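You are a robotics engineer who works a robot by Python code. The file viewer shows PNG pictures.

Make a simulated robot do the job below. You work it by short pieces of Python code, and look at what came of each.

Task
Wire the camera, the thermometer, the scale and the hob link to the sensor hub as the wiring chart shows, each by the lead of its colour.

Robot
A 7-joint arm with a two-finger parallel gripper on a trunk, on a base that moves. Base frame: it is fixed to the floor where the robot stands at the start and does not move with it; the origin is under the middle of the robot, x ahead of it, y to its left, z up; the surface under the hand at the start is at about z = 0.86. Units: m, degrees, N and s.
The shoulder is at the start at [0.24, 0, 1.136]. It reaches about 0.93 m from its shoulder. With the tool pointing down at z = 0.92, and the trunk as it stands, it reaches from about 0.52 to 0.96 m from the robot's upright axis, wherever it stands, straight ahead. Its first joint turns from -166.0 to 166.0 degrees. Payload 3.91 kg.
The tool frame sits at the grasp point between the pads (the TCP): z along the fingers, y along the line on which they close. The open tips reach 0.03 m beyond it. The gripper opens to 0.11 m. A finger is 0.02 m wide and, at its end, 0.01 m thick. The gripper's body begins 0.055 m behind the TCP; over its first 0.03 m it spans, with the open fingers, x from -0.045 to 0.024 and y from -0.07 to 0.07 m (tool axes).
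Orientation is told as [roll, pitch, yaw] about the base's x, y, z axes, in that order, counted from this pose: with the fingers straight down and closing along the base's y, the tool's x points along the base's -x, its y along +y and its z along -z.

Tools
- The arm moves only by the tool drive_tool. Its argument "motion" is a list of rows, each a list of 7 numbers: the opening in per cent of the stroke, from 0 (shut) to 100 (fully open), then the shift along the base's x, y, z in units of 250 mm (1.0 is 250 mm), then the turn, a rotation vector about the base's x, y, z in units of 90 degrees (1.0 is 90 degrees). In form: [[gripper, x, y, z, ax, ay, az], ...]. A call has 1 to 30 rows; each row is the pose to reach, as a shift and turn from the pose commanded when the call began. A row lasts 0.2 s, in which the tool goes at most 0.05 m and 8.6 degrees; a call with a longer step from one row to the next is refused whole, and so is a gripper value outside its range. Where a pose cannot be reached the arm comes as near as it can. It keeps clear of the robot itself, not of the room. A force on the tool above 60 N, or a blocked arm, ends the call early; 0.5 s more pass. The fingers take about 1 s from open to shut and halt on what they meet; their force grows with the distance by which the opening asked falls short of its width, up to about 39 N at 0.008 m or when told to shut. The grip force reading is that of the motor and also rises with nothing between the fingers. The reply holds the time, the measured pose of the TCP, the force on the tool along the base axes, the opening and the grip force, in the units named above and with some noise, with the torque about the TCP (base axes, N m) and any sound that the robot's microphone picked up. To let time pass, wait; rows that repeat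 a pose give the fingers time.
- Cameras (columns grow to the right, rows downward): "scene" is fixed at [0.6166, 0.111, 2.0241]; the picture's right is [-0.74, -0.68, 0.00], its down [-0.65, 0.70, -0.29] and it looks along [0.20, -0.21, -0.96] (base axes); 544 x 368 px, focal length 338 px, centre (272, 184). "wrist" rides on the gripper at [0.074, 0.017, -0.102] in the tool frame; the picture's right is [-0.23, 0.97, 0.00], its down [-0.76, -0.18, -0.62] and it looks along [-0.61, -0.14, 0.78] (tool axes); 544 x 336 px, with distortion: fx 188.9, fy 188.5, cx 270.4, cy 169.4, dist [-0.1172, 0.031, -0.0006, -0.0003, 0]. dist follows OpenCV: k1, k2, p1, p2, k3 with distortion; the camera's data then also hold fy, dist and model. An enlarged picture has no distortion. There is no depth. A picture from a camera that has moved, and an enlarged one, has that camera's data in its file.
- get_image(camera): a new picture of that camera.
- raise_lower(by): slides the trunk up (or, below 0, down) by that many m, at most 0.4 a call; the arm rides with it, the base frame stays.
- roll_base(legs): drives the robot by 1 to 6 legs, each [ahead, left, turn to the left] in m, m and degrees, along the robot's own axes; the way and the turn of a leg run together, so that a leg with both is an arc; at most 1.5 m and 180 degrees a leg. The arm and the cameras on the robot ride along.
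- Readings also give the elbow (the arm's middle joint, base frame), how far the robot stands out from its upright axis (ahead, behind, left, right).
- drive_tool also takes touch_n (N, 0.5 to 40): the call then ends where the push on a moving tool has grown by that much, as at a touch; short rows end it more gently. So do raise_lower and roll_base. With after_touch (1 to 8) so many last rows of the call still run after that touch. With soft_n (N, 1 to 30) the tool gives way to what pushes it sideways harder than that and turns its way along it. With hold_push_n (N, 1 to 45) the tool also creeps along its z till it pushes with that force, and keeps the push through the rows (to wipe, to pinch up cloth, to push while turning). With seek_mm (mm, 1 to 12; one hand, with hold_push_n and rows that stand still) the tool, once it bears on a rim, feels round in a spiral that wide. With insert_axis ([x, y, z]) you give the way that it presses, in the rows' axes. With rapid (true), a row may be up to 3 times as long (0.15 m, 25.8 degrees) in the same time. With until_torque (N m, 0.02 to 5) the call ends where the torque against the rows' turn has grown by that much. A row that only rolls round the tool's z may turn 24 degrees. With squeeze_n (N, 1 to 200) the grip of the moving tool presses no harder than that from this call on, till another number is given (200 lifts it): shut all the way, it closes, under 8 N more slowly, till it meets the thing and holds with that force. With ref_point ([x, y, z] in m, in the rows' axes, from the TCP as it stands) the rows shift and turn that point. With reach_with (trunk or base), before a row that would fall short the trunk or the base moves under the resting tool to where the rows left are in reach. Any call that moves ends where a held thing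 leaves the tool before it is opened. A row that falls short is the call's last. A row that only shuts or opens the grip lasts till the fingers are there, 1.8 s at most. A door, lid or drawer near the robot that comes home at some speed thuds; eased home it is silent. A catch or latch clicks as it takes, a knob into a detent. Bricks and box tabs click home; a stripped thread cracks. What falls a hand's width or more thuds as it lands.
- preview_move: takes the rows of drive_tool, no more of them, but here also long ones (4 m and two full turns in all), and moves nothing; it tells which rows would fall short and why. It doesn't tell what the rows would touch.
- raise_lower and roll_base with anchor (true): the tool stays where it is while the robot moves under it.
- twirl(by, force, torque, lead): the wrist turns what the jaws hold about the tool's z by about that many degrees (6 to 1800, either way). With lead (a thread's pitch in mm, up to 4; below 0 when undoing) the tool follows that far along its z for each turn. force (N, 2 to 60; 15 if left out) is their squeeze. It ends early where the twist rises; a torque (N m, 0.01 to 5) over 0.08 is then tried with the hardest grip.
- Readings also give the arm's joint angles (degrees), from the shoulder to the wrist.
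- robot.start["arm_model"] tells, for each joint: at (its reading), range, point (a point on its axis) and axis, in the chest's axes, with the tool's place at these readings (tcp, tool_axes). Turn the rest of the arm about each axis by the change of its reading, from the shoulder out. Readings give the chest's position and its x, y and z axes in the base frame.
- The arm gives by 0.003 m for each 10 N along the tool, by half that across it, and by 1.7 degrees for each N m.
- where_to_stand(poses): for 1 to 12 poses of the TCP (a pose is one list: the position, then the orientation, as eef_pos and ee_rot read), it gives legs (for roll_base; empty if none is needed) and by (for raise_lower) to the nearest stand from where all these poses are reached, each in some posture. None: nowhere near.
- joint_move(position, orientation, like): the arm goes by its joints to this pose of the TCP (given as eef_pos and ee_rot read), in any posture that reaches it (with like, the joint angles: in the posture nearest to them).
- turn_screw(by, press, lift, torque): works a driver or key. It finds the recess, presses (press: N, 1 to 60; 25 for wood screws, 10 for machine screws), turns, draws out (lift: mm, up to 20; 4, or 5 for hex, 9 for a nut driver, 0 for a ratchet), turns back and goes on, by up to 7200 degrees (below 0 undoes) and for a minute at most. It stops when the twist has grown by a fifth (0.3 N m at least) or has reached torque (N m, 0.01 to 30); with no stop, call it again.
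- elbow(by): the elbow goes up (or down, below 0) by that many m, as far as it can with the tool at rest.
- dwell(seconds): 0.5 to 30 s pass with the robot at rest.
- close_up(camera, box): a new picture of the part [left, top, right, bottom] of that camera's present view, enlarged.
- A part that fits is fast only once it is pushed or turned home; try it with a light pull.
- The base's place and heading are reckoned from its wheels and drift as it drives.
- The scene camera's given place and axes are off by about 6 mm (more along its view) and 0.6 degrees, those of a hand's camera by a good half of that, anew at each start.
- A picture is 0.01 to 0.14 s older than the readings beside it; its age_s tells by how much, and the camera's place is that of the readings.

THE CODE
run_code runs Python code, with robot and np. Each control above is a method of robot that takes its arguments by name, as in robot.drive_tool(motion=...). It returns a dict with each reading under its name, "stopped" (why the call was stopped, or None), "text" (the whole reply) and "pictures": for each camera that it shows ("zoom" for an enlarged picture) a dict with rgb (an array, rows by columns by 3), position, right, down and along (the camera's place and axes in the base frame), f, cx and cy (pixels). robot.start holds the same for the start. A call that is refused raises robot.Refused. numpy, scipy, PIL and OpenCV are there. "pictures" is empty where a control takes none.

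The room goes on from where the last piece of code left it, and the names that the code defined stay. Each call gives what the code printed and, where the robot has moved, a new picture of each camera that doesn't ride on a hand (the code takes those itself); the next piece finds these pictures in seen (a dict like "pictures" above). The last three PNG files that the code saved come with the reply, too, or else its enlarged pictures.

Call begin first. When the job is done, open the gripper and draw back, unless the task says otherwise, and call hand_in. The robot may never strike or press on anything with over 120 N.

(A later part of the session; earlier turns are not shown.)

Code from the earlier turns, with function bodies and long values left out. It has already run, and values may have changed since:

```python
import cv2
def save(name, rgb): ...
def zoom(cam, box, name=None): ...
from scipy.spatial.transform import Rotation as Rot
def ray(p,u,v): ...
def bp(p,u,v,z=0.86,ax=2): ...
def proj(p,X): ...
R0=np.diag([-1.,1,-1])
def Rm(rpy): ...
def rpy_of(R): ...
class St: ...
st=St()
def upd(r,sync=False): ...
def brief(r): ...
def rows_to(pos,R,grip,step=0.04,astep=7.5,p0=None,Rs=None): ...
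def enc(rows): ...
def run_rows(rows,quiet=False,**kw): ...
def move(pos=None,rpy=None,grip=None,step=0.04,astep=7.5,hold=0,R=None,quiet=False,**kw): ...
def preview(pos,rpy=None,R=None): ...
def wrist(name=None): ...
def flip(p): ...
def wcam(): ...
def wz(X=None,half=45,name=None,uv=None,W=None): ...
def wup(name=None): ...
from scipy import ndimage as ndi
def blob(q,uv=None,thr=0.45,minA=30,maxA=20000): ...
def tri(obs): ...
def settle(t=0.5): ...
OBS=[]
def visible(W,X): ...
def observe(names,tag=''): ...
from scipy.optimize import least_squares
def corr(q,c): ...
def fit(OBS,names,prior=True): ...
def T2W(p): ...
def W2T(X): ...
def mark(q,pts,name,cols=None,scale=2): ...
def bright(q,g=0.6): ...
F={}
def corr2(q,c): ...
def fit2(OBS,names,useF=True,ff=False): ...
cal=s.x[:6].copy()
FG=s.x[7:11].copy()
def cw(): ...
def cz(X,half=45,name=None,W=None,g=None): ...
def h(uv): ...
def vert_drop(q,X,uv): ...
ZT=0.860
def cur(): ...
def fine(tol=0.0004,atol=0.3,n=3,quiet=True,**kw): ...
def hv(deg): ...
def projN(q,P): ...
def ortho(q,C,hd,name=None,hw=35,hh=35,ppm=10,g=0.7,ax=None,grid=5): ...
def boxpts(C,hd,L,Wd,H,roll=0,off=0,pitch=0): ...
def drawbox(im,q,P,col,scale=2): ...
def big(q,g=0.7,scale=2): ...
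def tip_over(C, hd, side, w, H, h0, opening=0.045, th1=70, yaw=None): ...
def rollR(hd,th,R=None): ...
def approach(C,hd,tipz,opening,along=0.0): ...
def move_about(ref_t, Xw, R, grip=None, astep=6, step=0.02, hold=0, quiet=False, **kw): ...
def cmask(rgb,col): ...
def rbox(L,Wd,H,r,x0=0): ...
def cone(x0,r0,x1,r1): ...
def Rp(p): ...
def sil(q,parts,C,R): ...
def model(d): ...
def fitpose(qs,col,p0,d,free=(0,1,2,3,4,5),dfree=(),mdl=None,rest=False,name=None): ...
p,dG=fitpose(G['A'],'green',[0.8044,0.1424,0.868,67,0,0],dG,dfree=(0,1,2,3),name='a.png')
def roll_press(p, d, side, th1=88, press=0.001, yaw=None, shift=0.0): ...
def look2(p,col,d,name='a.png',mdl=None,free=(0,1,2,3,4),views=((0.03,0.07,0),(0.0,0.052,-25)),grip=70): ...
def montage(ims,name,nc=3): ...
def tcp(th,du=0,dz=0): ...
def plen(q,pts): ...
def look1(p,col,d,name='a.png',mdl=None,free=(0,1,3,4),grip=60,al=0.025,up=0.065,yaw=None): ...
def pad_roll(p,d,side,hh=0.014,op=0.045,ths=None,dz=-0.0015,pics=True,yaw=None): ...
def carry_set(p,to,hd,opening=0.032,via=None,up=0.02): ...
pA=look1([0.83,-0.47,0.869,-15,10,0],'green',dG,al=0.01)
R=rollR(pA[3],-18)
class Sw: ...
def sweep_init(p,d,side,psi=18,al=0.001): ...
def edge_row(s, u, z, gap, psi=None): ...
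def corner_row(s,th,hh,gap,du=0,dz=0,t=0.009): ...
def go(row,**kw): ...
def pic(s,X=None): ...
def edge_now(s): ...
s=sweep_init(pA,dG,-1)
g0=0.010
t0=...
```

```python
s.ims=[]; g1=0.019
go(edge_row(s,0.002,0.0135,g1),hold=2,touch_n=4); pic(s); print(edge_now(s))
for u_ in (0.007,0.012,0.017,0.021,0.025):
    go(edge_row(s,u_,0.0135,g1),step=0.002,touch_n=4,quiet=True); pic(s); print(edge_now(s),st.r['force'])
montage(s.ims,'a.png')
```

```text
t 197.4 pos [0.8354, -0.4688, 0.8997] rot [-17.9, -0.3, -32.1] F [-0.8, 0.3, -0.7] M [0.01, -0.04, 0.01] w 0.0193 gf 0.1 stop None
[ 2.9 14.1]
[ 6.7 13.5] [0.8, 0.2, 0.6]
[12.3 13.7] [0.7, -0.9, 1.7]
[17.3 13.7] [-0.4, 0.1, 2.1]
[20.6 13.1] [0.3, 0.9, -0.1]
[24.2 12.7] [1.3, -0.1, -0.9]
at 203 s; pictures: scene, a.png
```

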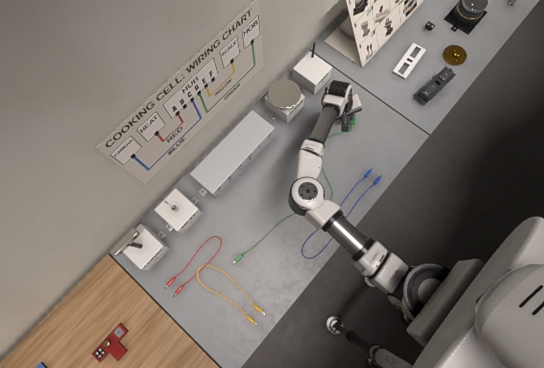

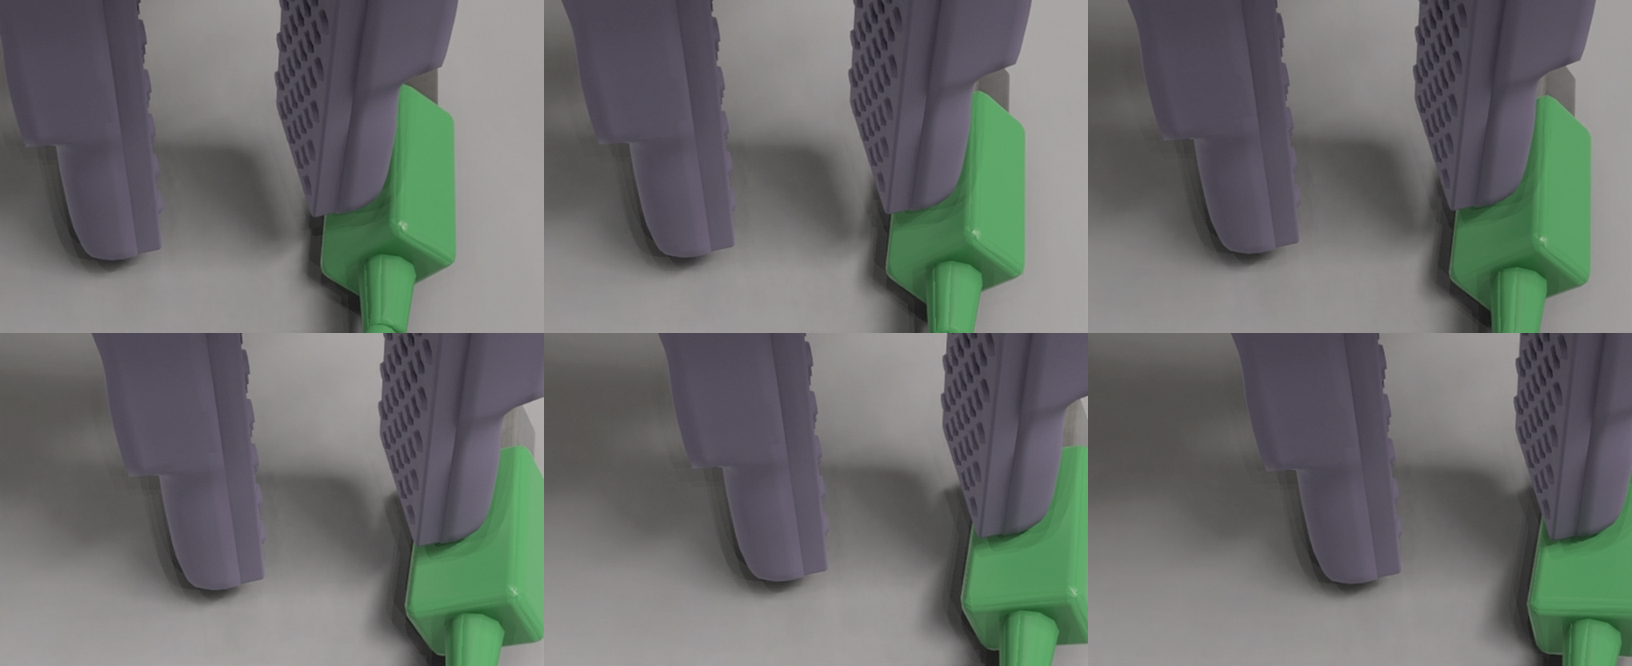

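```python
def fmask(rgb):
    x=cv2.GaussianBlur(rgb,(0,0),1.5).astype(float)+2; r,g,b=x[...,0],x[...,1],x[...,2]; s_=r+g+b
    m=((b-g)/s_>0.02)&((r-g)/s_>-0.005)&(s_<420)
    m=ndi.binary_opening(m,iterations=2); m=ndi.binary_closing(m,iterations=4,border_value=0)|m
    return cv2.dilate(m.astype(np.uint8),np.ones((9,9)))>0
_fitpose=fitpose
def fitpose(qs,col,p0,d,free=(0,1,2,3,4,5),dfree=(),mdl=None,rest=False,name=None,occ=False,quiet=False):
    mdl=mdl or model; p0=np.array(p0,float); d=np.array(d,float); sc=np.array([.001,.001,.001,2,4,2]); Ms=[cmask(q['rgb'],col) for q in qs]
    Os=[(~fmask(q['rgb'])).astype(float) if occ else np.ones(q['rgb'].shape[:2]) for q in qs]
    def un(x):
        p=p0.copy(); dd=d.copy(); p[list(free)]+=x[:len(free)]*sc[list(free)]; dd[list(dfree)]+=x[len(free):]*0.0005
        if rest: p[2]=ZT-(mdl(dd)[0]@Rp(p).T)[:,2].min()
        return p,dd
    x=np.zeros(len(free)+len(dfree))
    for sig,dil in((6,81),(4,41),(1.5,21)):
        p,dd=un(x); Wt=[];Mb=[]
        for q,M,O in zip(qs,Ms,Os):
            w_=cv2.dilate(sil(q,mdl(dd),p[:3],Rp(p)),np.ones((dil,dil)))
            w_*=1-sil(q,[cone(-dd[0]/2-0.009,0.007,-dd[0]/2-0.03,0.012)],p[:3],Rp(p))*(1-sil(q,mdl(dd)[:1],p[:3],Rp(p))); Wt.append(w_[::2,::2]); Mb.append(cv2.GaussianBlur(M*O,(0,0),sig)[::2,::2])
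        def res(x):
            p,dd=un(x); parts=mdl(dd); return np.concatenate([((cv2.GaussianBlur(sil(q,parts,p[:3],Rp(p))*O,(0,0),sig)[::2,::2]-M)*w_)[w_>0] for q,M,w_,O in zip(qs,Mb,Wt,Os)]+[x*0.03])
        def jac(x): return np.array([(res(x+e*0.2)-res(x-e*0.2))/0.4 for e in np.eye(len(x))]).T
        s_=least_squares(res,x,jac=jac,max_nfev=15); x=s_.x
    p,dd=un(x)
    if name:
        ims=[]
        for q in qs:
            im=bright(q,0.7)['rgb'].copy()
            for P in mdl(dd):
                cs,_=cv2.findContours((sil(q,[P],p[:3],Rp(p))>0.5).astype(np.uint8),cv2.RETR_EXTERNAL,cv2.CHAIN_APPROX_NONE); cv2.drawContours(im,cs,-1,(255,0,255),1)
            ims.append(im)
        save(name,np.hstack(ims))
    if not quiet: print('pose',p,'dims',dd*1000,'cost',round(s_.cost,1))
    return p,dd
r=settle(1); brief(r)
Xc=s.piv+s.u*0.032-s.f*0.006+[0,0,0.008]
q=cz(Xc,half=55); pn,_=fitpose([q],'green',list(Xc)+[-40,70,0],dG,free=(0,1,3,4),rest=True,name='a.png',occ=True)
print((pn[:3]-s.piv)@s.u,(pn[:3]-s.piv)@s.f, edge_now(s)); wup('w.png')
```

```text
t 203.8 pos [0.8255, -0.4878, 0.8984] rot [-17.9, -0.4, -32.2] F [-0.3, -0.1, -0.2] M [0.0, 0.0, 0.01] w 0.0194 gf 0.0 stop None
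pose [  0.7993  -0.5092   0.8684 -55.4252  64.3438   0.    ] dims [27.2653 11.2499 17.6265  4.1152] cost 35.9
0.037832501451580784 -0.01062782908876372 [24.3 12.8]
at 204 s; pictures: scene, a.png, w.png
```

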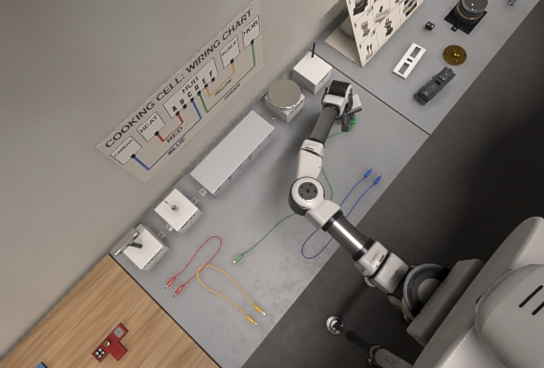

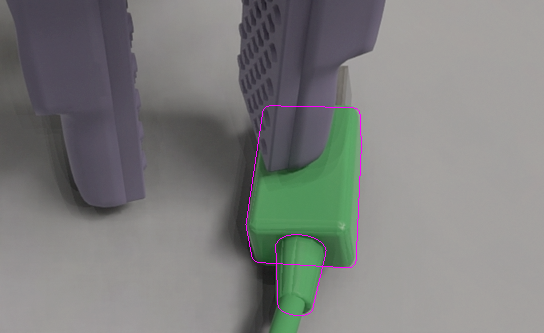

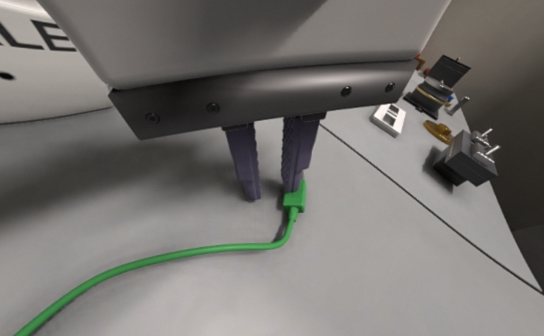

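```python
move(st.pos+[0,0,0.012],step=0.002,quiet=True); move(st.pos+[0,0,0.025],quiet=True)
pA=look1([0.805,-0.503,0.869,-50,18,0],'green',dG,al=0.01,yaw=-40); wup('w.png')
```

```text
pose [  0.8034  -0.5069   0.8698 -56.878   18.       0.    ] dims [27.2653 11.2499 17.6265  4.1152] cost 11.8
pose [  0.8034  -0.5069   0.8697 -56.844   15.5337   0.    ] dims [27.2653 11.2499 17.6265  4.1152] cost 1.3
at 208 s; pictures: scene, a.png, w.png
```

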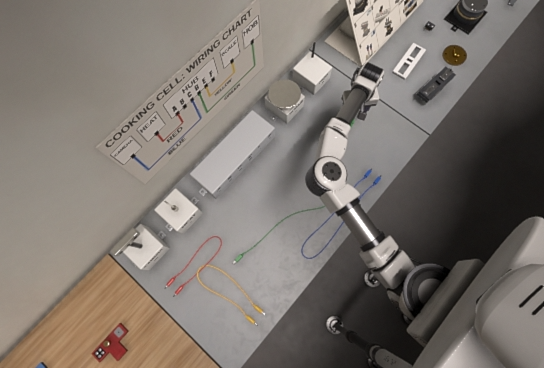

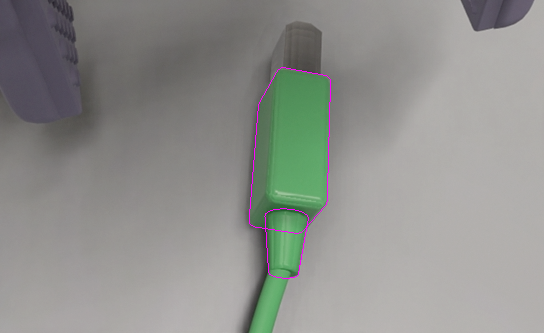

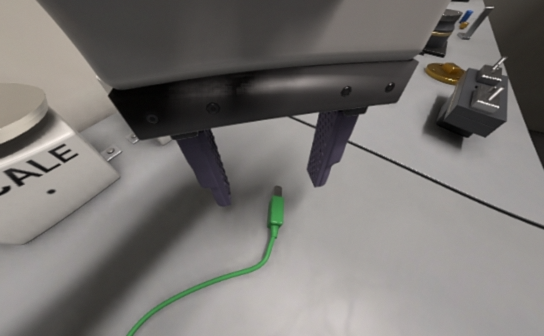

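```python
def top_row(s,th,t,gap,dz=0,du=0):
    a=t-s.w; return edge_row(s,a*np.cos(th)+s.H*np.sin(th)+du,-a*np.sin(th)+s.H*np.cos(th)+dz,gap)
s=sweep_init(pA,dG,-1,psi=20); g1=0.0195
row=top_row(s,s.th0,0.007,g1,0.003); preview(row[1],R=row[2])
```

```text
every row is in reach
at 208 s; pictures: scene
```

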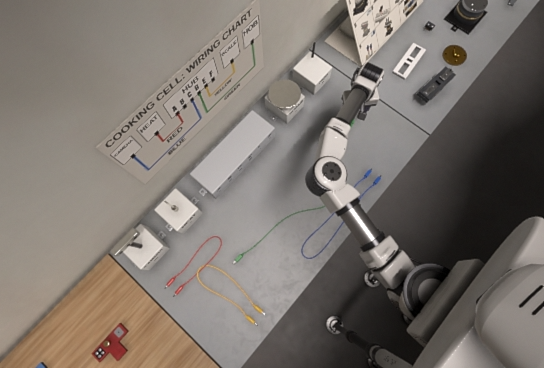

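```python
go(top_row(s,s.th0,0.007,g1,0.02),hold=2,quiet=True)
go(top_row(s,s.th0,0.007,g1,0.003),step=0.004,touch_n=3,quiet=True); fine(n=3); settle(); print(edge_now(s), st.r['joint angles'])
def inhand(p0,d,col,free=(0,1,3,4),rest=True,name='a.png',mdl=None,half=45):
    q=cz(p0[:3],half=half); st.q=q
    return fitpose([q],col,p0,d,free=free,rest=rest,name=name,occ=True,mdl=mdl)[0]
pn=inhand(pA,dG,'green')
print('shift u,f',(pn[:3]-pA[:3])@s.u*1000,(pn[:3]-pA[:3])@s.f*1000)
w_=st.r['width']/2
mark(bright(st.q,0.7),[proj(st.q,T2W([FG[0]+0.01,sy*w_+FG[3],0.03+FG[2]])) for sy in(-1,1)]+[proj(st.q,T2W([0.01,sy*w_,0.03])) for sy in(-1,1)],'b.png',[(0,255,255)]*2+[(255,0,0)]*2)
```

```text
[ 1.6 21.8] [0.8, 87.6, 92.7, 67.0, 71.3, 82.8, 170.7]
pose [  0.8022  -0.5057   0.8695 -56.2343  11.3423   0.    ] dims [27.2653 11.2499 17.6265  4.1152] cost 12.5
shift u,f 0.3161567075992031 -1.5677655192853526
at 213 s; pictures: scene, a.png, b.png
```

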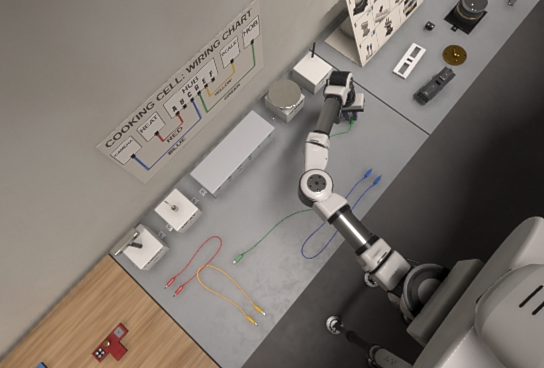

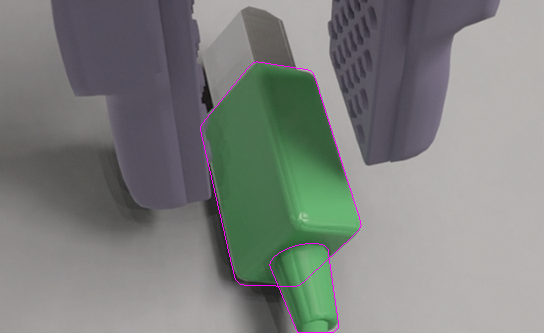

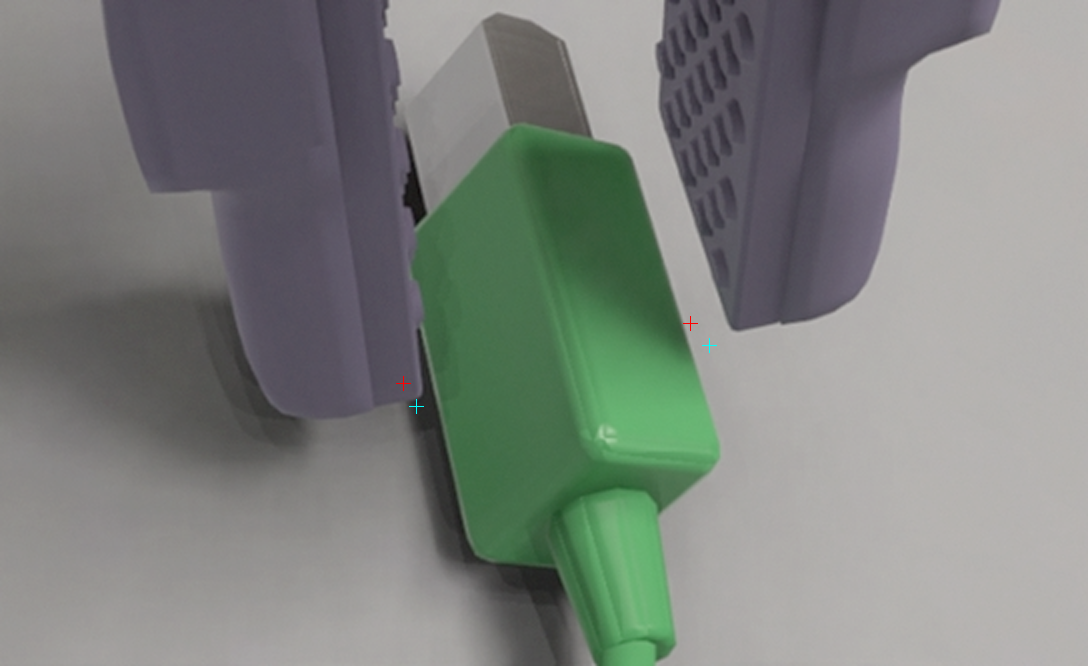

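```python
move(st.pos+[0,0,0.04],quiet=True); move([0.86,-0.40,0.96],[0,0,0],quiet=True)
FC=[]; ims=[]
for g in (0.012,0.05,0.10):
    move(grip=g/0.11*100,hold=3,quiet=True); r=settle(); W=cw()
    for sy in (1,-1):
        X=T2W([0.012,sy*r['width']/2,0.029]); q=cz(X,W=W); uv=proj(q,X); u0,v0=int(uv[0])-60,int(uv[1])-60
        FC.append((q,sy,r['width'],u0,v0,np.array(r['eef_pos']),Rm(r['ee_rot'])))
        ims.append(cv2.resize(bright(q,0.7)['rgb'][v0:v0+120,u0:u0+120],None,fx=4,fy=4,interpolation=cv2.INTER_CUBIC))
    print(r['width'])
montage([ims[i] for i in (0,2,4,1,3,5)],'a.png')
```

```text
0.012
0.05
0.1001
at 222 s; pictures: scene, a.png
```

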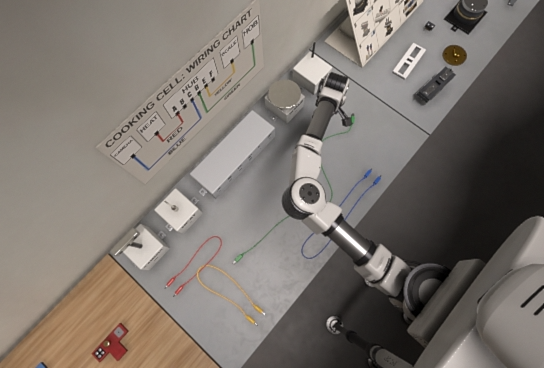

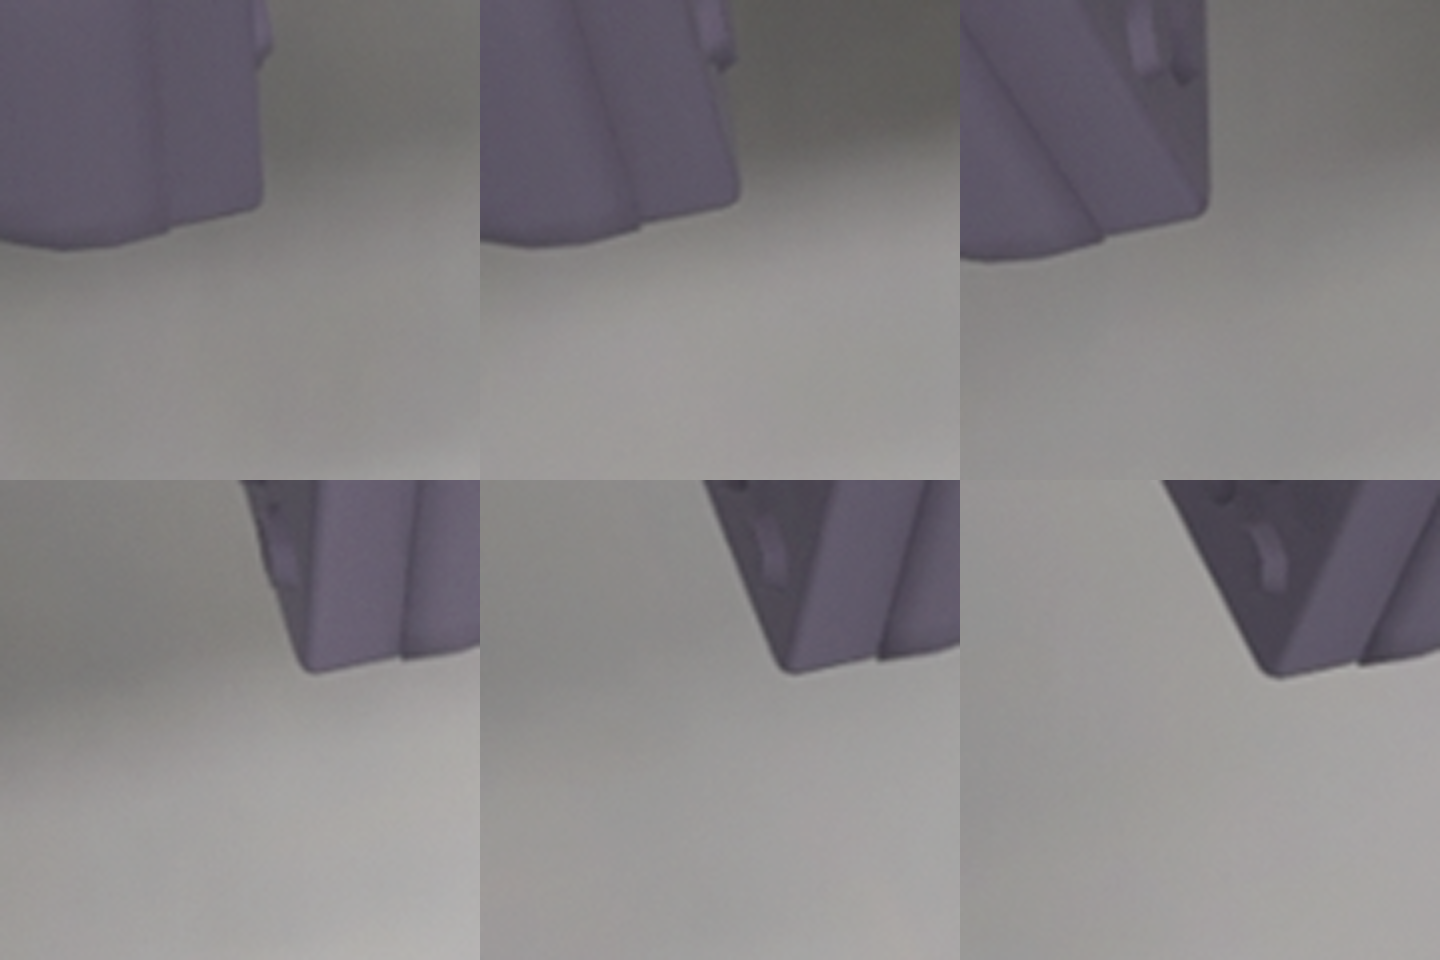

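```python
px=[(264,207),(308,675-480),(744-480,204),(785-480,677-480),(1212-960,215),(1272-960,682-480)]
def resf(x):
    out=[]
    for (q,sy,w_,u0,v0,P,R),(a,b) in zip(FC,px):
        X=P+R@np.array([x[0]+x[4]*sy*w_/2,x[1]+sy*(w_+x[3])/2,x[2]+x[5]*sy*w_/2]); out+=list(proj(q,X)-[u0+(a+.5)/4-.5,v0+(b+.5)/4-.5])
    return np.array(out+[x[4]*20,x[5]*20])
sf=least_squares(resf,[0.01,0,0.03,0,0,0],x_scale=0.001); print(sf.x*1000,np.round(sf.fun,1))
q,sy,w_,u0,v0,P,R=FC[0]; print('cam in tool',R.T@(q['position']-P))
print('cam in tool (lean view)',Rm(st.q['rot']).T@(st.q['position']-st.q['tcp']), Rm(st.q['rot']).T@st.q['along'], R.T@q['along'])
print('first', Rm(F[0]['rot']).T@(corr(F[0],cal)['position']-F[0]['tcp']), Rm(F[0]['rot']).T@corr(F[0],cal)['along'])
```

```text
[11.7866 -1.5687 27.2271  1.4147  2.7724 -4.7494] [ 0.3 -0.  -0.3  0.4 -0.4  0.7  0.7  0.2  0.1 -0.7 -0.4 -0.6  0.1 -0.1]
cam in tool [ 0.0831  0.015  -0.1043]
cam in tool (lean view) [ 0.0824  0.0151 -0.101 ] [-0.6014 -0.1382  0.7869] [-0.6014 -0.1358  0.7873]
first [ 0.0837  0.0161 -0.1018] [-0.6027 -0.1374  0.786 ]
at 222 s; pictures: none, as the robot has not moved
```

```python
seenrot=None
for o in OBS:
    q=o['q']; key=tuple(q['tcp'])
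    if key==seenrot: continue
    seenrot=key; R=Rm(q['rot']); print(q['tcp'],q['rot'],R.T@(q['position']-q['tcp'])*1000,R.T@q['along'],R.T@q['right'],q['age_s'])
for i in range(3):
    r=settle(0.5); W=wrist(); R=Rm(r['ee_rot']); print(r['eef_pos'],r['ee_rot'],R.T@(W['position']-np.array(r['eef_pos']))*1000,R.T@W['along'],r['chest position'])
for g in (50,10,90):
    move(grip=g,hold=3,quiet=True); r=settle(0.5); W=wrist(); R=Rm(r['ee_rot']); print(g,r['eef_pos'],r['ee_rot'],R.T@(W['position']-np.array(r['eef_pos']))*1000,R.T@W['along'],r['chest position'])
```

```text
[ 0.8697 -0.1295  0.9295] [  0.1 -25.    0.3] [  74.1595   16.3624 -103.6242] [-0.6067 -0.1452  0.7815] [ 0.2304 -0.9731 -0.0018] 0.067
[ 0.9211 -0.1101  0.9214] [  0.1 -25.    0.3] [  75.8551   16.7701 -103.5315] [-0.607  -0.1445  0.7815] [ 0.23   -0.9732 -0.0013] 0.067
[ 0.8994 -0.0995  0.93  ] [ -0.2 -25.1  29.8] [  73.4593   16.6265 -103.3765] [-0.6074 -0.1393  0.7822] [ 0.226  -0.9741  0.002 ] 0.092
[ 0.899  -0.1385  0.9312] [ -0.2 -24.8 -29.9] [  73.2381   15.3608 -102.0835] [-0.6074 -0.1419  0.7816] [ 0.2278 -0.9737  0.0004] 0.078
[ 0.9146 -0.1201  0.94  ] [-0.2  5.1  0.1] [  75.8132   17.6567 -102.9301] [-0.6073 -0.1421  0.7816] [ 0.2294 -0.9733  0.0014] 0.067
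[ 0.8994 -0.1179  0.9412] [ 25.1 -14.8   0. ] [  75.2161   15.0388 -103.5331] [-0.6069 -0.1433  0.7817] [ 0.2269 -0.9739 -0.0025] 0.092
[ 0.898  -0.1192  0.9395] [-25.  -15.1  -0.3] [  74.8542   16.2969 -103.4832] [-0.6073 -0.1399  0.782 ] [ 0.225  -0.9743  0.0005] 0.097
[ 0.9089 -0.1201  0.9406] [  0.  -44.9  -0.2] [  73.2641   16.4667 -102.3732] [-0.6064 -0.14    0.7826] [ 0.2271 -0.9739  0.0019] 0.071
[0.8603, -0.4006, 0.9588] [-0.2, -0.2, 0.1] [  75.0071   15.7661 -104.7181] [-0.6068 -0.1403  0.7824] [0.2504, -0.0993, 1.1419]
[0.8603, -0.4006, 0.9588] [-0.2, -0.2, 0.1] [  75.0071   15.7661 -104.7181] [-0.6068 -0.1403  0.7824] [0.2504, -0.0993, 1.1419]
[0.8603, -0.4006, 0.9588] [-0.2, -0.2, 0.1] [  75.0071   15.7661 -104.7181] [-0.6068 -0.1403  0.7824] [0.2504, -0.0993, 1.1419]
50 [0.8603, -0.4006, 0.9588] [-0.2, -0.2, 0.1] [  75.0071   15.7661 -104.7181] [-0.6068 -0.1403  0.7824] [0.2504, -0.0993, 1.1419]
10 [0.8603, -0.4006, 0.9588] [-0.2, -0.2, 0.1] [  75.0071   15.7661 -104.7181] [-0.6068 -0.1403  0.7824] [0.2504, -0.0993, 1.1419]
90 [0.8603, -0.4006, 0.9588] [-0.2, -0.2, 0.1] [  75.0071   15.7661 -104.7181] [-0.6068 -0.1403  0.7824] [0.2504, -0.0993, 1.1419]
at 231 s; pictures: scene
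```

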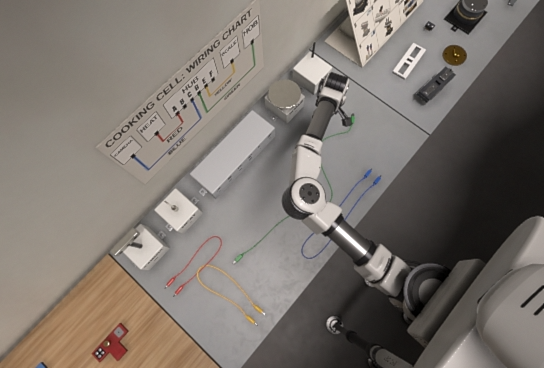

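```python
def basis(q):
    B=np.array([q['right'],q['down'],q['along']]).T; U,_,Vt=np.linalg.svd(B); return U@Vt
offs=np.array([Rm(o['q']['rot']).T@(o['q']['position']-o['q']['tcp']) for o in OBS]); CAMT=offs.mean(0)
CAMR=Rot.from_matrix([Rm(o['q']['rot']).T@basis(o['q']) for o in OBS]).mean().as_matrix()  # flipped-picture axes in the tool frame
print(CAMT,CAMR)
def mixq(q,a):
    R=Rm(q['rot']); o=dict(q); o['position']=(1-a)*q['position']+a*(q['tcp']+R@CAMT)
    B0=basis(q); B=Rot.from_rotvec(a*Rot.from_matrix(R@CAMR@B0.T).as_rotvec()).as_matrix()@B0; o['right'],o['down'],o['along']=B.T; return o
for a in (-0.5,0,0.5,1,1.5):
    O2=[dict(o,q=mixq(o['q'],a)) for o in OBS]; s2=fit(O2,'ACDE')
    print(a,'rms px',np.sqrt((s2.fun[:-6]**2).mean()),np.degrees(s2.x[:3]),s2.x[3:6]*1000); print(s2.x[6:].reshape(-1,3).T)
```

```text
[ 0.0746  0.0165 -0.1032] [[ 0.2279  0.7613 -0.6071]
 [-0.9737  0.1783 -0.142 ]
 [ 0.0002  0.6235  0.7819]]
-0.5 rms px 2.9337234957538203 [0.8222 1.1518 0.4437] [-6.6278 -6.5163 -4.6169]
[[ 0.9681  0.9678  0.9685  0.9679]
 [ 0.0242 -0.083  -0.1349 -0.1853]
 [ 0.894   0.8945  0.8944  0.8954]]
0 rms px 2.0319761755756907 [0.4311 0.3283 0.2813] [-3.7594 -6.5638 -5.0475]
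[[ 0.9686  0.9692  0.9701  0.9705]
 [ 0.0229 -0.0834 -0.1355 -0.1869]
 [ 0.8945  0.895   0.8951  0.8956]]
0.5 rms px 2.0321776831797873 [-0.0627 -0.3256  0.104 ] [-1.6589 -6.7108 -5.4991]
[[ 0.9686  0.9707  0.972   0.9731]
 [ 0.0212 -0.0838 -0.1361 -0.1887]
 [ 0.8955  0.8959  0.896   0.896 ]]
1 rms px 2.860643809090582 [-0.2958 -0.8818  0.0874] [ 0.3197 -5.75   -6.5278]
[[ 0.9709  0.9732  0.9744  0.9761]
 [ 0.0218 -0.0837 -0.1366 -0.1907]
 [ 0.8962  0.8966  0.8969  0.8963]]
1.5 rms px 4.337379411170164 [-0.3787 -1.3709  0.1016] [ 2.2523 -4.1927 -8.1014]
[[ 0.9737  0.9762  0.977   0.9795]
 [ 0.0235 -0.0833 -0.137  -0.1929]
 [ 0.8967  0.897   0.8976  0.8965]]
at 231 s; pictures: none, as the robot has not moved
```

```python
q,sy,w_,u0,v0,P,R=FC[0]
CT=R.T@(q['position']-P)-(sf.x[:3]-[0.010,0,0.030]); CR=R.T@basis(q); print(CT)
def hand(q):
    R=basis(q)@CR.T; return q['position']-R@CT,R
def to_hand(q,X): P,R=hand(q); return R.T@(np.array(X)-P)
def shift(d,hold=1,**kw):
    return move(st.pos+np.array(d),hold=hold,**kw)
def edge_pic(s,q):
    P,R=hand(q); E=P+R@[0,s.side*st.r['width']/2,0.030]-s.piv; return np.array([E@s.u,E[2],E@s.f])
pA=look1(pA,'green',dG,al=0.01,yaw=-50)
s=sweep_init(pA,dG,-1,psi=20,al=0); g1=0.020
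go(top_row(s,s.th0,0.007,g1,0.02),hold=2,quiet=True)
go(top_row(s,s.th0,0.007,g1,0.003,-0.0015),step=0.004,touch_n=3,quiet=True); settle()
def servo_top(s,col,t,gap,dz=0.003,n=3):
    for i in range(n):
        pn=inhand(s.p,s.d,col); s2=sweep_init(pn,s.d,s.side,s.psi,0); a=t-s.w
        want=np.array([a*np.cos(s2.th0)+s.H*np.sin(s2.th0),-a*np.sin(s2.th0)+s.H*np.cos(s2.th0)+dz,0]); e=want-edge_pic(s2,st.q); print('err u,z,f',e*1000)
        if abs(e[0])<0.0006 or i==n-1: break
        shift(s2.u*e[0]+s2.f*e[2]*0.7+[0,0,e[1]*0.5],quiet=True); settle()
    return s2,e
s2,e=servo_top(s,'green',0.007,g1)
```

```text
[ 0.0813  0.0166 -0.1016]
pose [  0.803   -0.5064   0.8697 -56.7404  15.5337   0.    ] dims [27.2653 11.2499 17.6265  4.1152] cost 2.0
pose [  0.803   -0.5064   0.8697 -56.7404  15.5337   0.    ] dims [27.2653 11.2499 17.6265  4.1152] cost 2.0
pose [  0.8024  -0.5062   0.8695 -56.6873  12.1782   0.    ] dims [27.2653 11.2499 17.6265  4.1152] cost 14.5
err u,z,f [-0.7688 -0.2684 -1.2099]
pose [  0.8036  -0.5052   0.8696 -56.7801  12.9002   0.    ] dims [27.2653 11.2499 17.6265  4.1152] cost 10.4
err u,z,f [ 0.0561 -0.1239 -0.1874]
at 237 s; pictures: scene, a.png
```

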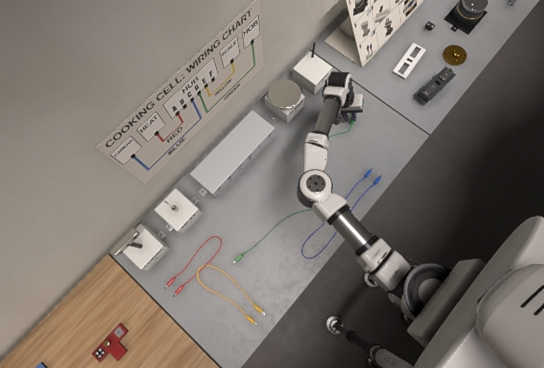

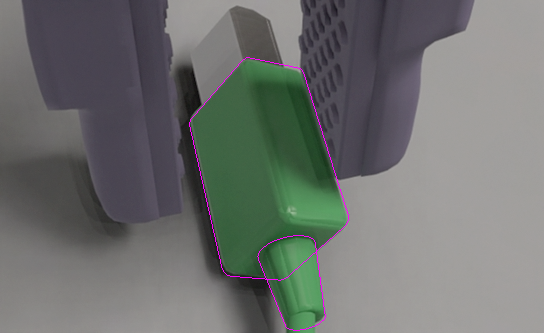

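```python
def overlay_f(q,name,extra=[]):
    im=big(q); P,R=hand(q); w_=st.r['width']/2+0.0007
    def ln(A,B,c): cv2.line(im,tuple(int(round(x)) for x in (proj(q,A)+.5)*2-.5),tuple(int(round(x)) for x in (proj(q,B)+.5)*2-.5),c,1,cv2.LINE_AA)
    for sy in(1,-1): ln(P+R@[0.01,sy*w_,0.03],P+R@[-0.01,sy*w_,0.03],(0,255,255))
    for A,B in extra: ln(A,B,(255,255,0))
    save(name,im)
pn=s2.p; Rb=Rp(pn)
overlay_f(st.q,'a.png',[(pn[:3]+Rb@[-0.012,y,0.0088],pn[:3]+Rb@[0.012,y,0.0088]) for y in (0.00565,-0.00135,-0.00565)])
print(edge_pic(s2,st.q)*1000, st.r['width'])
```

```text
[-0.2635 21.2543  0.1874] 0.0197
at 237 s; pictures: a.png
```

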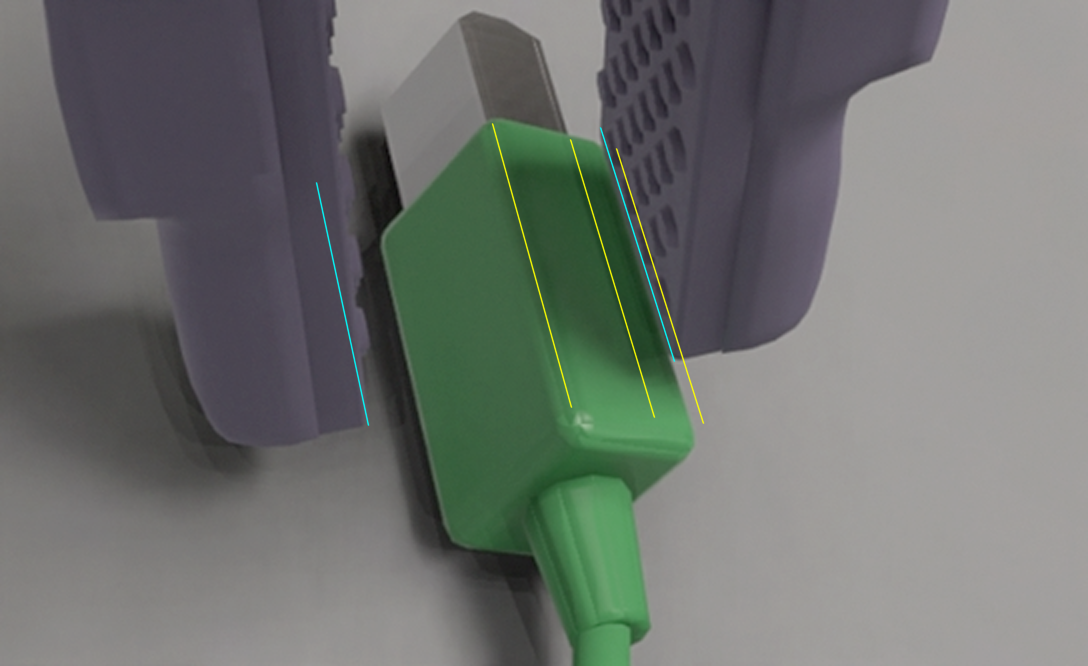

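```python
s=s2; E0=edge_pic(s,st.q); base=st.pos.copy(); s.ims=[]
def goE(u,z,**kw): return move(base+s.u*(u-E0[0])+[0,0,z-E0[1]],step=0.0007,quiet=True,**kw)
for u_,z_ in [(0,0.0175),(0.003,0.017),(0.006,0.016),(0.009,0.0145),(0.011,0.013)]:
    r=goE(u_,z_,touch_n=7); q=cz(T2W([0,0,0.032])); s.ims.append(bright(q,0.7)['rgb']); print(edge_pic(s,q)*1000,r['force'],r['width'])
montage(s.ims,'a.png')
```

```text
[ 3.2495 19.3843  0.4927] [0.4, 0.6, 0.7] 0.0197
[ 4.6532 17.247   0.724 ] [0.1, 0.0, -1.0] 0.0197
[ 5.8744 16.48   -0.0213] [-0.9, 0.2, -0.5] 0.0197
[11.6795 16.5016  0.74  ] [0.0, 0.1, 0.5] 0.0197
[13.1086 14.1559 -0.1955] [0.6, 0.0, 0.2] 0.0197
at 243 s; pictures: scene, a.png
```

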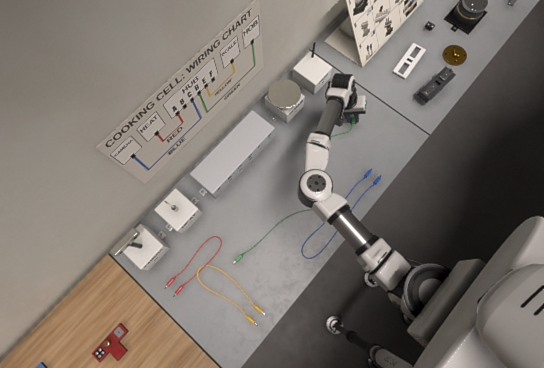

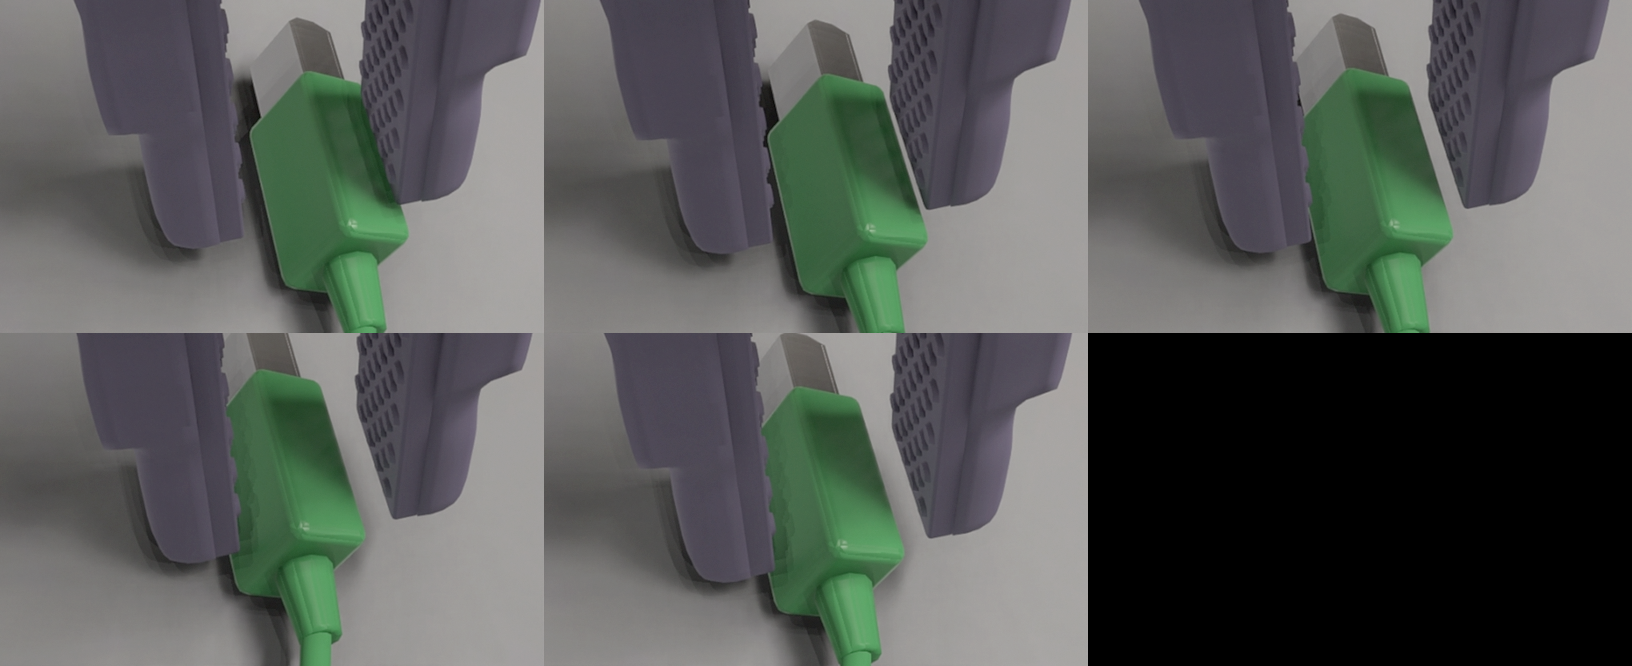

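```python
shift([0,0,0.015],step=0.003,quiet=True); settle(1)
pA=inhand(np.r_[s.p[:3]+s.u*0.004,s.p[3:]],dG,'green'); s=sweep_init(pA,dG,-1,20,0)
def probe(tag):
    q=cz(pA[:3]); pn=fitpose([q],'green',pA,dG,free=(0,1),rest=True,occ=True,quiet=True)[0]; P,R=hand(q)
    B=np.array([s.u,s.f,[0,0,1]])
    print(tag,'eef-cmd',np.round(B@(np.array(st.r['eef_pos'])-st.pos)*1000,1),'cam-cmd',np.round(B@(P-st.pos)*1000,1),'plug err',np.round(B@(pn[:3]-pA[:3])*1000,1)[:2],'t',st.r['time'])
probe('start')
for d,kw in [([0,0,-.003],{}),(s.u*0.003,{}),(s.u*0.003,dict(touch_n=7)),([0,0,.003],dict(touch_n=7)),(-s.u*0.003,dict(touch_n=7)),(-s.u*0.003,{})]:
    move(st.pos+d,step=0.0007,quiet=True,**kw); probe(str(np.round(np.array(d)*1000))); settle(); probe('   settled')
```

```text
pose [  0.8007  -0.5082   0.8695 -55.7009  11.8845   0.    ] dims [27.2653 11.2499 17.6265  4.1152] cost 5.2
start eef-cmd [ 0.5  1.1 -1.4] cam-cmd [1.6 0.8 1.9] plug err [ 0. -0.] t 245.6
[ 0.  0. -3.] eef-cmd [-0.2  1.3 -0.3] cam-cmd [ 2.6 -0.3  1. ] plug err [ 0.7 -1.4] t 247.0
   settled eef-cmd [-0.2  1.3 -0.2] cam-cmd [ 2.7 -0.2  1.1] plug err [ 0.8 -1.4] t 247.5
[-2. -2. -0.] eef-cmd [0.5 1.1 0.8] cam-cmd [1.9 0.9 1.5] plug err [ 0.2 -0.9] t 248.7
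   settled eef-cmd [0.5 1.1 0.7] cam-cmd [1.8 1.  1.5] plug err [-0.  -0.9] t 249.2
[-2. -2. -0.] eef-cmd [-0.3 -0.2  0.8] cam-cmd [ 1.2 -0.7  1. ] plug err [ 1.8 -1.5] t 250.4
   settled eef-cmd [-0.3 -0.2  0.7] cam-cmd [ 1.2 -0.7  0.9] plug err [ 2.1 -1.3] t 250.9
[0. 0. 3.] eef-cmd [-1.   1.4 -0.4] cam-cmd [3.6 1.3 1.3] plug err [3.  0.3] t 252.2
   settled eef-cmd [-1.   1.4 -0.5] cam-cmd [3.6 1.2 1.2] plug err [2.9 0.1] t 252.7
[2. 2. 0.] eef-cmd [0.4 0.8 0.5] cam-cmd [ 2.3 -1.8  1.6] plug err [ 1.3 -2.8] t 254.0
   settled eef-cmd [0.4 0.8 0.4] cam-cmd [ 2.3 -1.8  1.6] plug err [ 1.3 -2.7] t 254.6
[2. 2. 0.] eef-cmd [ 0.5 -0.1 -0.1] cam-cmd [ 2.5 -0.4  0.8] plug err [ 0.8 -1.4] t 255.6
   settled eef-cmd [ 0.5 -0.1 -0.1] cam-cmd [ 2.5 -0.4  0.8] plug err [ 1.2 -1.3] t 256.1
at 256 s; pictures: scene, a.png
```

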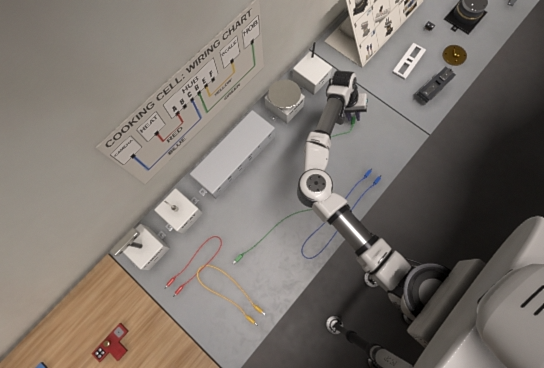

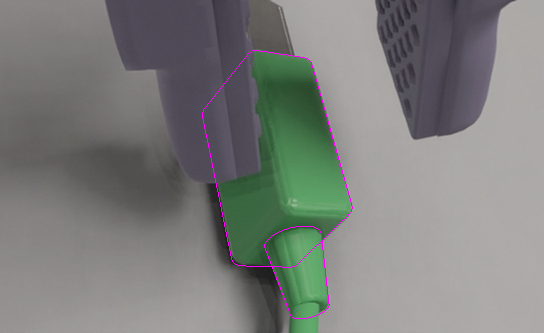

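```python
def land(s,col,t,gap,n=2):
    go(top_row(s,s.th0,t,gap,0.012),hold=1,quiet=True)
    go(top_row(s,s.th0,t,gap,0.004,-0.0015),step=0.003,touch_n=3,quiet=True)
    s2,e=servo_top(s,col,t,gap,dz=0.004,n=n)
    if abs(e[0])>0.0005: shift(s2.u*e[0],quiet=True)
    r=move(st.pos+[0,0,-0.008],step=0.0008,touch_n=2)
    pn=inhand(s2.p,s2.d,col,name=None); s3=sweep_init(pn,s.d,s.side,s.psi,0); E=edge_pic(s3,st.q)
    print('edge u,z,f',E*1000,'t',(E[0]*np.cos(s3.th0)-E[1]*np.sin(s3.th0)+s.w)*1000)
    overlay_f(st.q,'a.png'); return s3
s=land(s,'green',0.0062,0.020)
```

```text
pose [  0.7984  -0.5076   0.8696 -55.2942  13.1538   0.    ] dims [27.2653 11.2499 17.6265  4.1152] cost 8.4
err u,z,f [ 0.6575 -1.4762 -0.8689]
pose [  0.7989  -0.507    0.8695 -55.4665  12.3644   0.    ] dims [27.2653 11.2499 17.6265  4.1152] cost 10.2
err u,z,f [ 0.1759  0.6855 -1.2388]
t 260.9 pos [0.8156, -0.4971, 0.9041] rot [-20.2, -0.1, -55.6] F [0.5, 0.4, 0.9] M [-0.01, 0.02, 0.01] w 0.0197 gf 0.1 stop stopped in row 8: the force on the tool changed by as much as was asked; the commanded pose now lies on the row's line, as far along as the tool got
pose [  0.7986  -0.5078   0.8696 -55.3785  13.2605   0.    ] dims [27.2653 11.2499 17.6265  4.1152] cost 9.3
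edge u,z,f [-1.3108 18.5626  0.7025] t 5.716163265563582
at 261 s; pictures: scene, a.png
```

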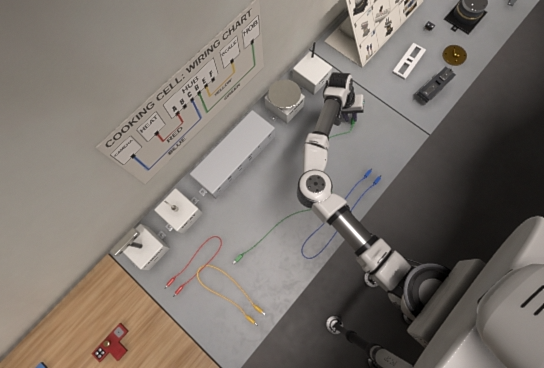

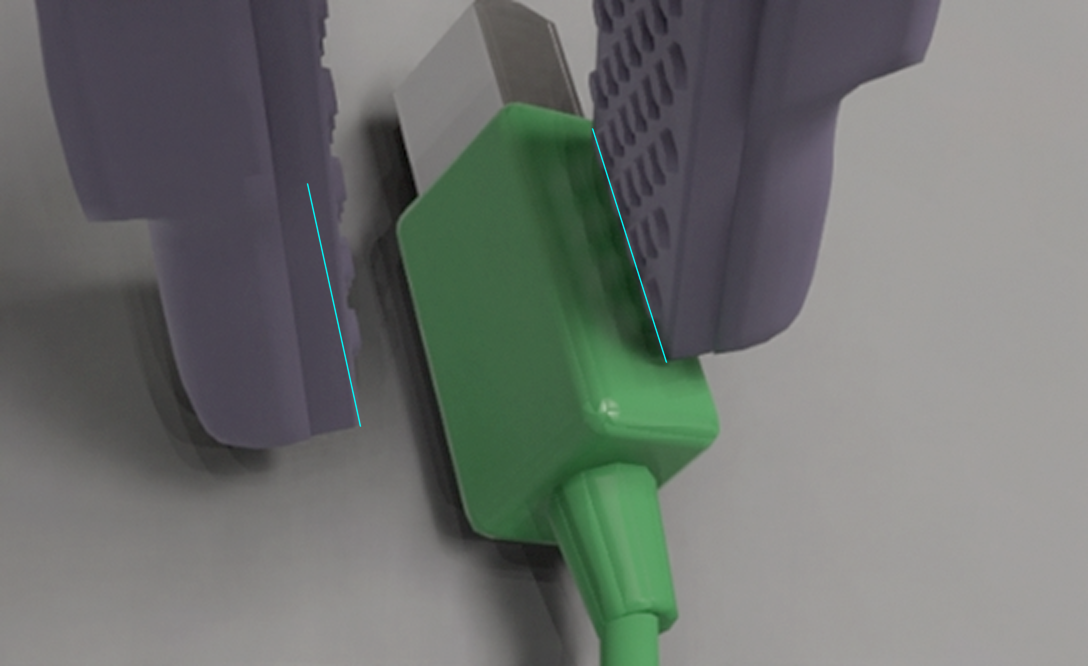

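```python
def push_rows(d,n,F=3,hold=0,**kw):
    rows=[[st.grip]+list(np.array(d)*min(i,n)/n/0.25)+[0,0,0] for i in range(1,n+hold+1)]
    r=robot.drive_tool(motion=[[float(x) for x in w_] for w_ in rows],hold_push_n=F,**kw); upd(r); st.pos=np.array(r['eef_pos']); return r
s.ims=[]
for du in (0.004,0.004,0.003):
    r=push_rows(s.u*du,5,3); q=cz(T2W([0,0,0.032])); s.ims.append(bright(q,0.7)['rgb']); print(edge_pic(s,q)*1000,r['force'],r['width'],r['stopped'])
montage(s.ims,'a.png'); print(r['text'])
```

```text
[ 3.1817 17.1943 -0.8967] [-0.7, 0.3, 2.4] 0.02 None
[ 6.0963 15.8961  0.5186] [-0.7, -0.3, -0.1] 0.02 None
[11.1273 14.6461  1.1944] [1.3, 0.8, 2.1] 0.0197 None
time: 265.0
eef_pos: [0.8058, -0.5044, 0.8983]
ee_rot: [-20.1, -0.2, -55.7]
force: [1.3, 0.8, 2.1]
moment: [-0.01, -0.05, 0.04]
width: 0.0197
gripper_force: 1.0
joint angles: [0.6, 86.9, 93.5, 69.3, 72.0, 80.8, 168.0]
elbow: [0.7077, -0.139, 1.1217]
joints allow a turn about the tool's z of: [0.0, -360.0]
trunk travel left (down, up): [-0.656, 0.026]
robot x, y, heading: [0.1084, -0.0967, -0.1]
stands out: [0.81, 0.34, 0.34, 0.443]
chest position: [0.2503, -0.0991, 1.142]
chest axes: [[1.0, -0.0018, 0.0001], [0.0018, 1.0, -0.0002], [-0.0001, 0.0002, 1.0]]
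at 265 s; pictures: scene, a.png
```

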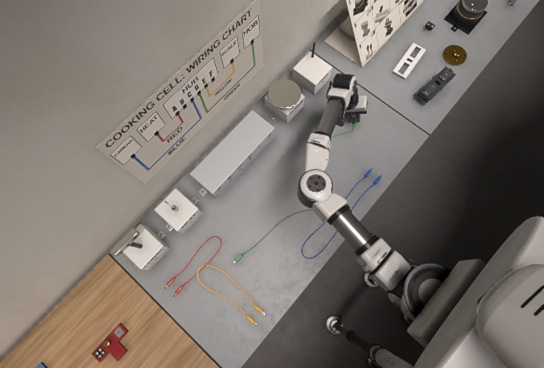

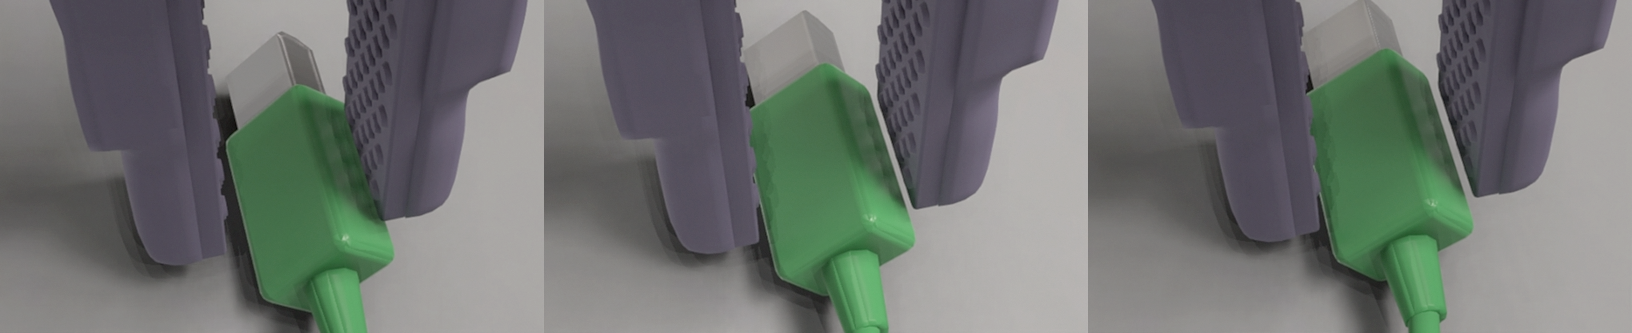

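```python
def section(q,pn,d):
    P,R=hand(q); Rb=Rp(pn); out={}
    for n,(y,z) in dict(P0=(-1,-1),P1=(1,-1),P2=(1,1),P3=(-1,1)).items():
        out[n]=np.round((R.T@(pn[:3]+Rb@[0,y*d[1]/2,z*d[2]/2]-P))*1000,1)
    Rr=(R@R0).T@Rb; print(out,'rel rpy',np.round(Rot.from_matrix(Rr).as_euler('xyz',degrees=True),1),'half gap',st.r['width']*500)
pn=inhand(np.r_[s.p[:3]+s.u*0.005,s.p[3],40,0],dG,'green'); section(st.q,pn,dG)
```

```text
pose [  0.7943  -0.5115   0.8698 -54.2416  41.7795   0.    ] dims [27.2653 11.2499 17.6265  4.1152] cost 18.6
{'P0': array([ 0.8,  5.4, 40.6]), 'P1': array([ 1. , 10.7, 30.7]), 'P2': array([ 0.6, -4.9, 22.4]), 'P3': array([  0.4, -10.2,  32.3])} rel rpy [62.  -0.4  1.5] half gap 9.85
at 265 s; pictures: a.png
```

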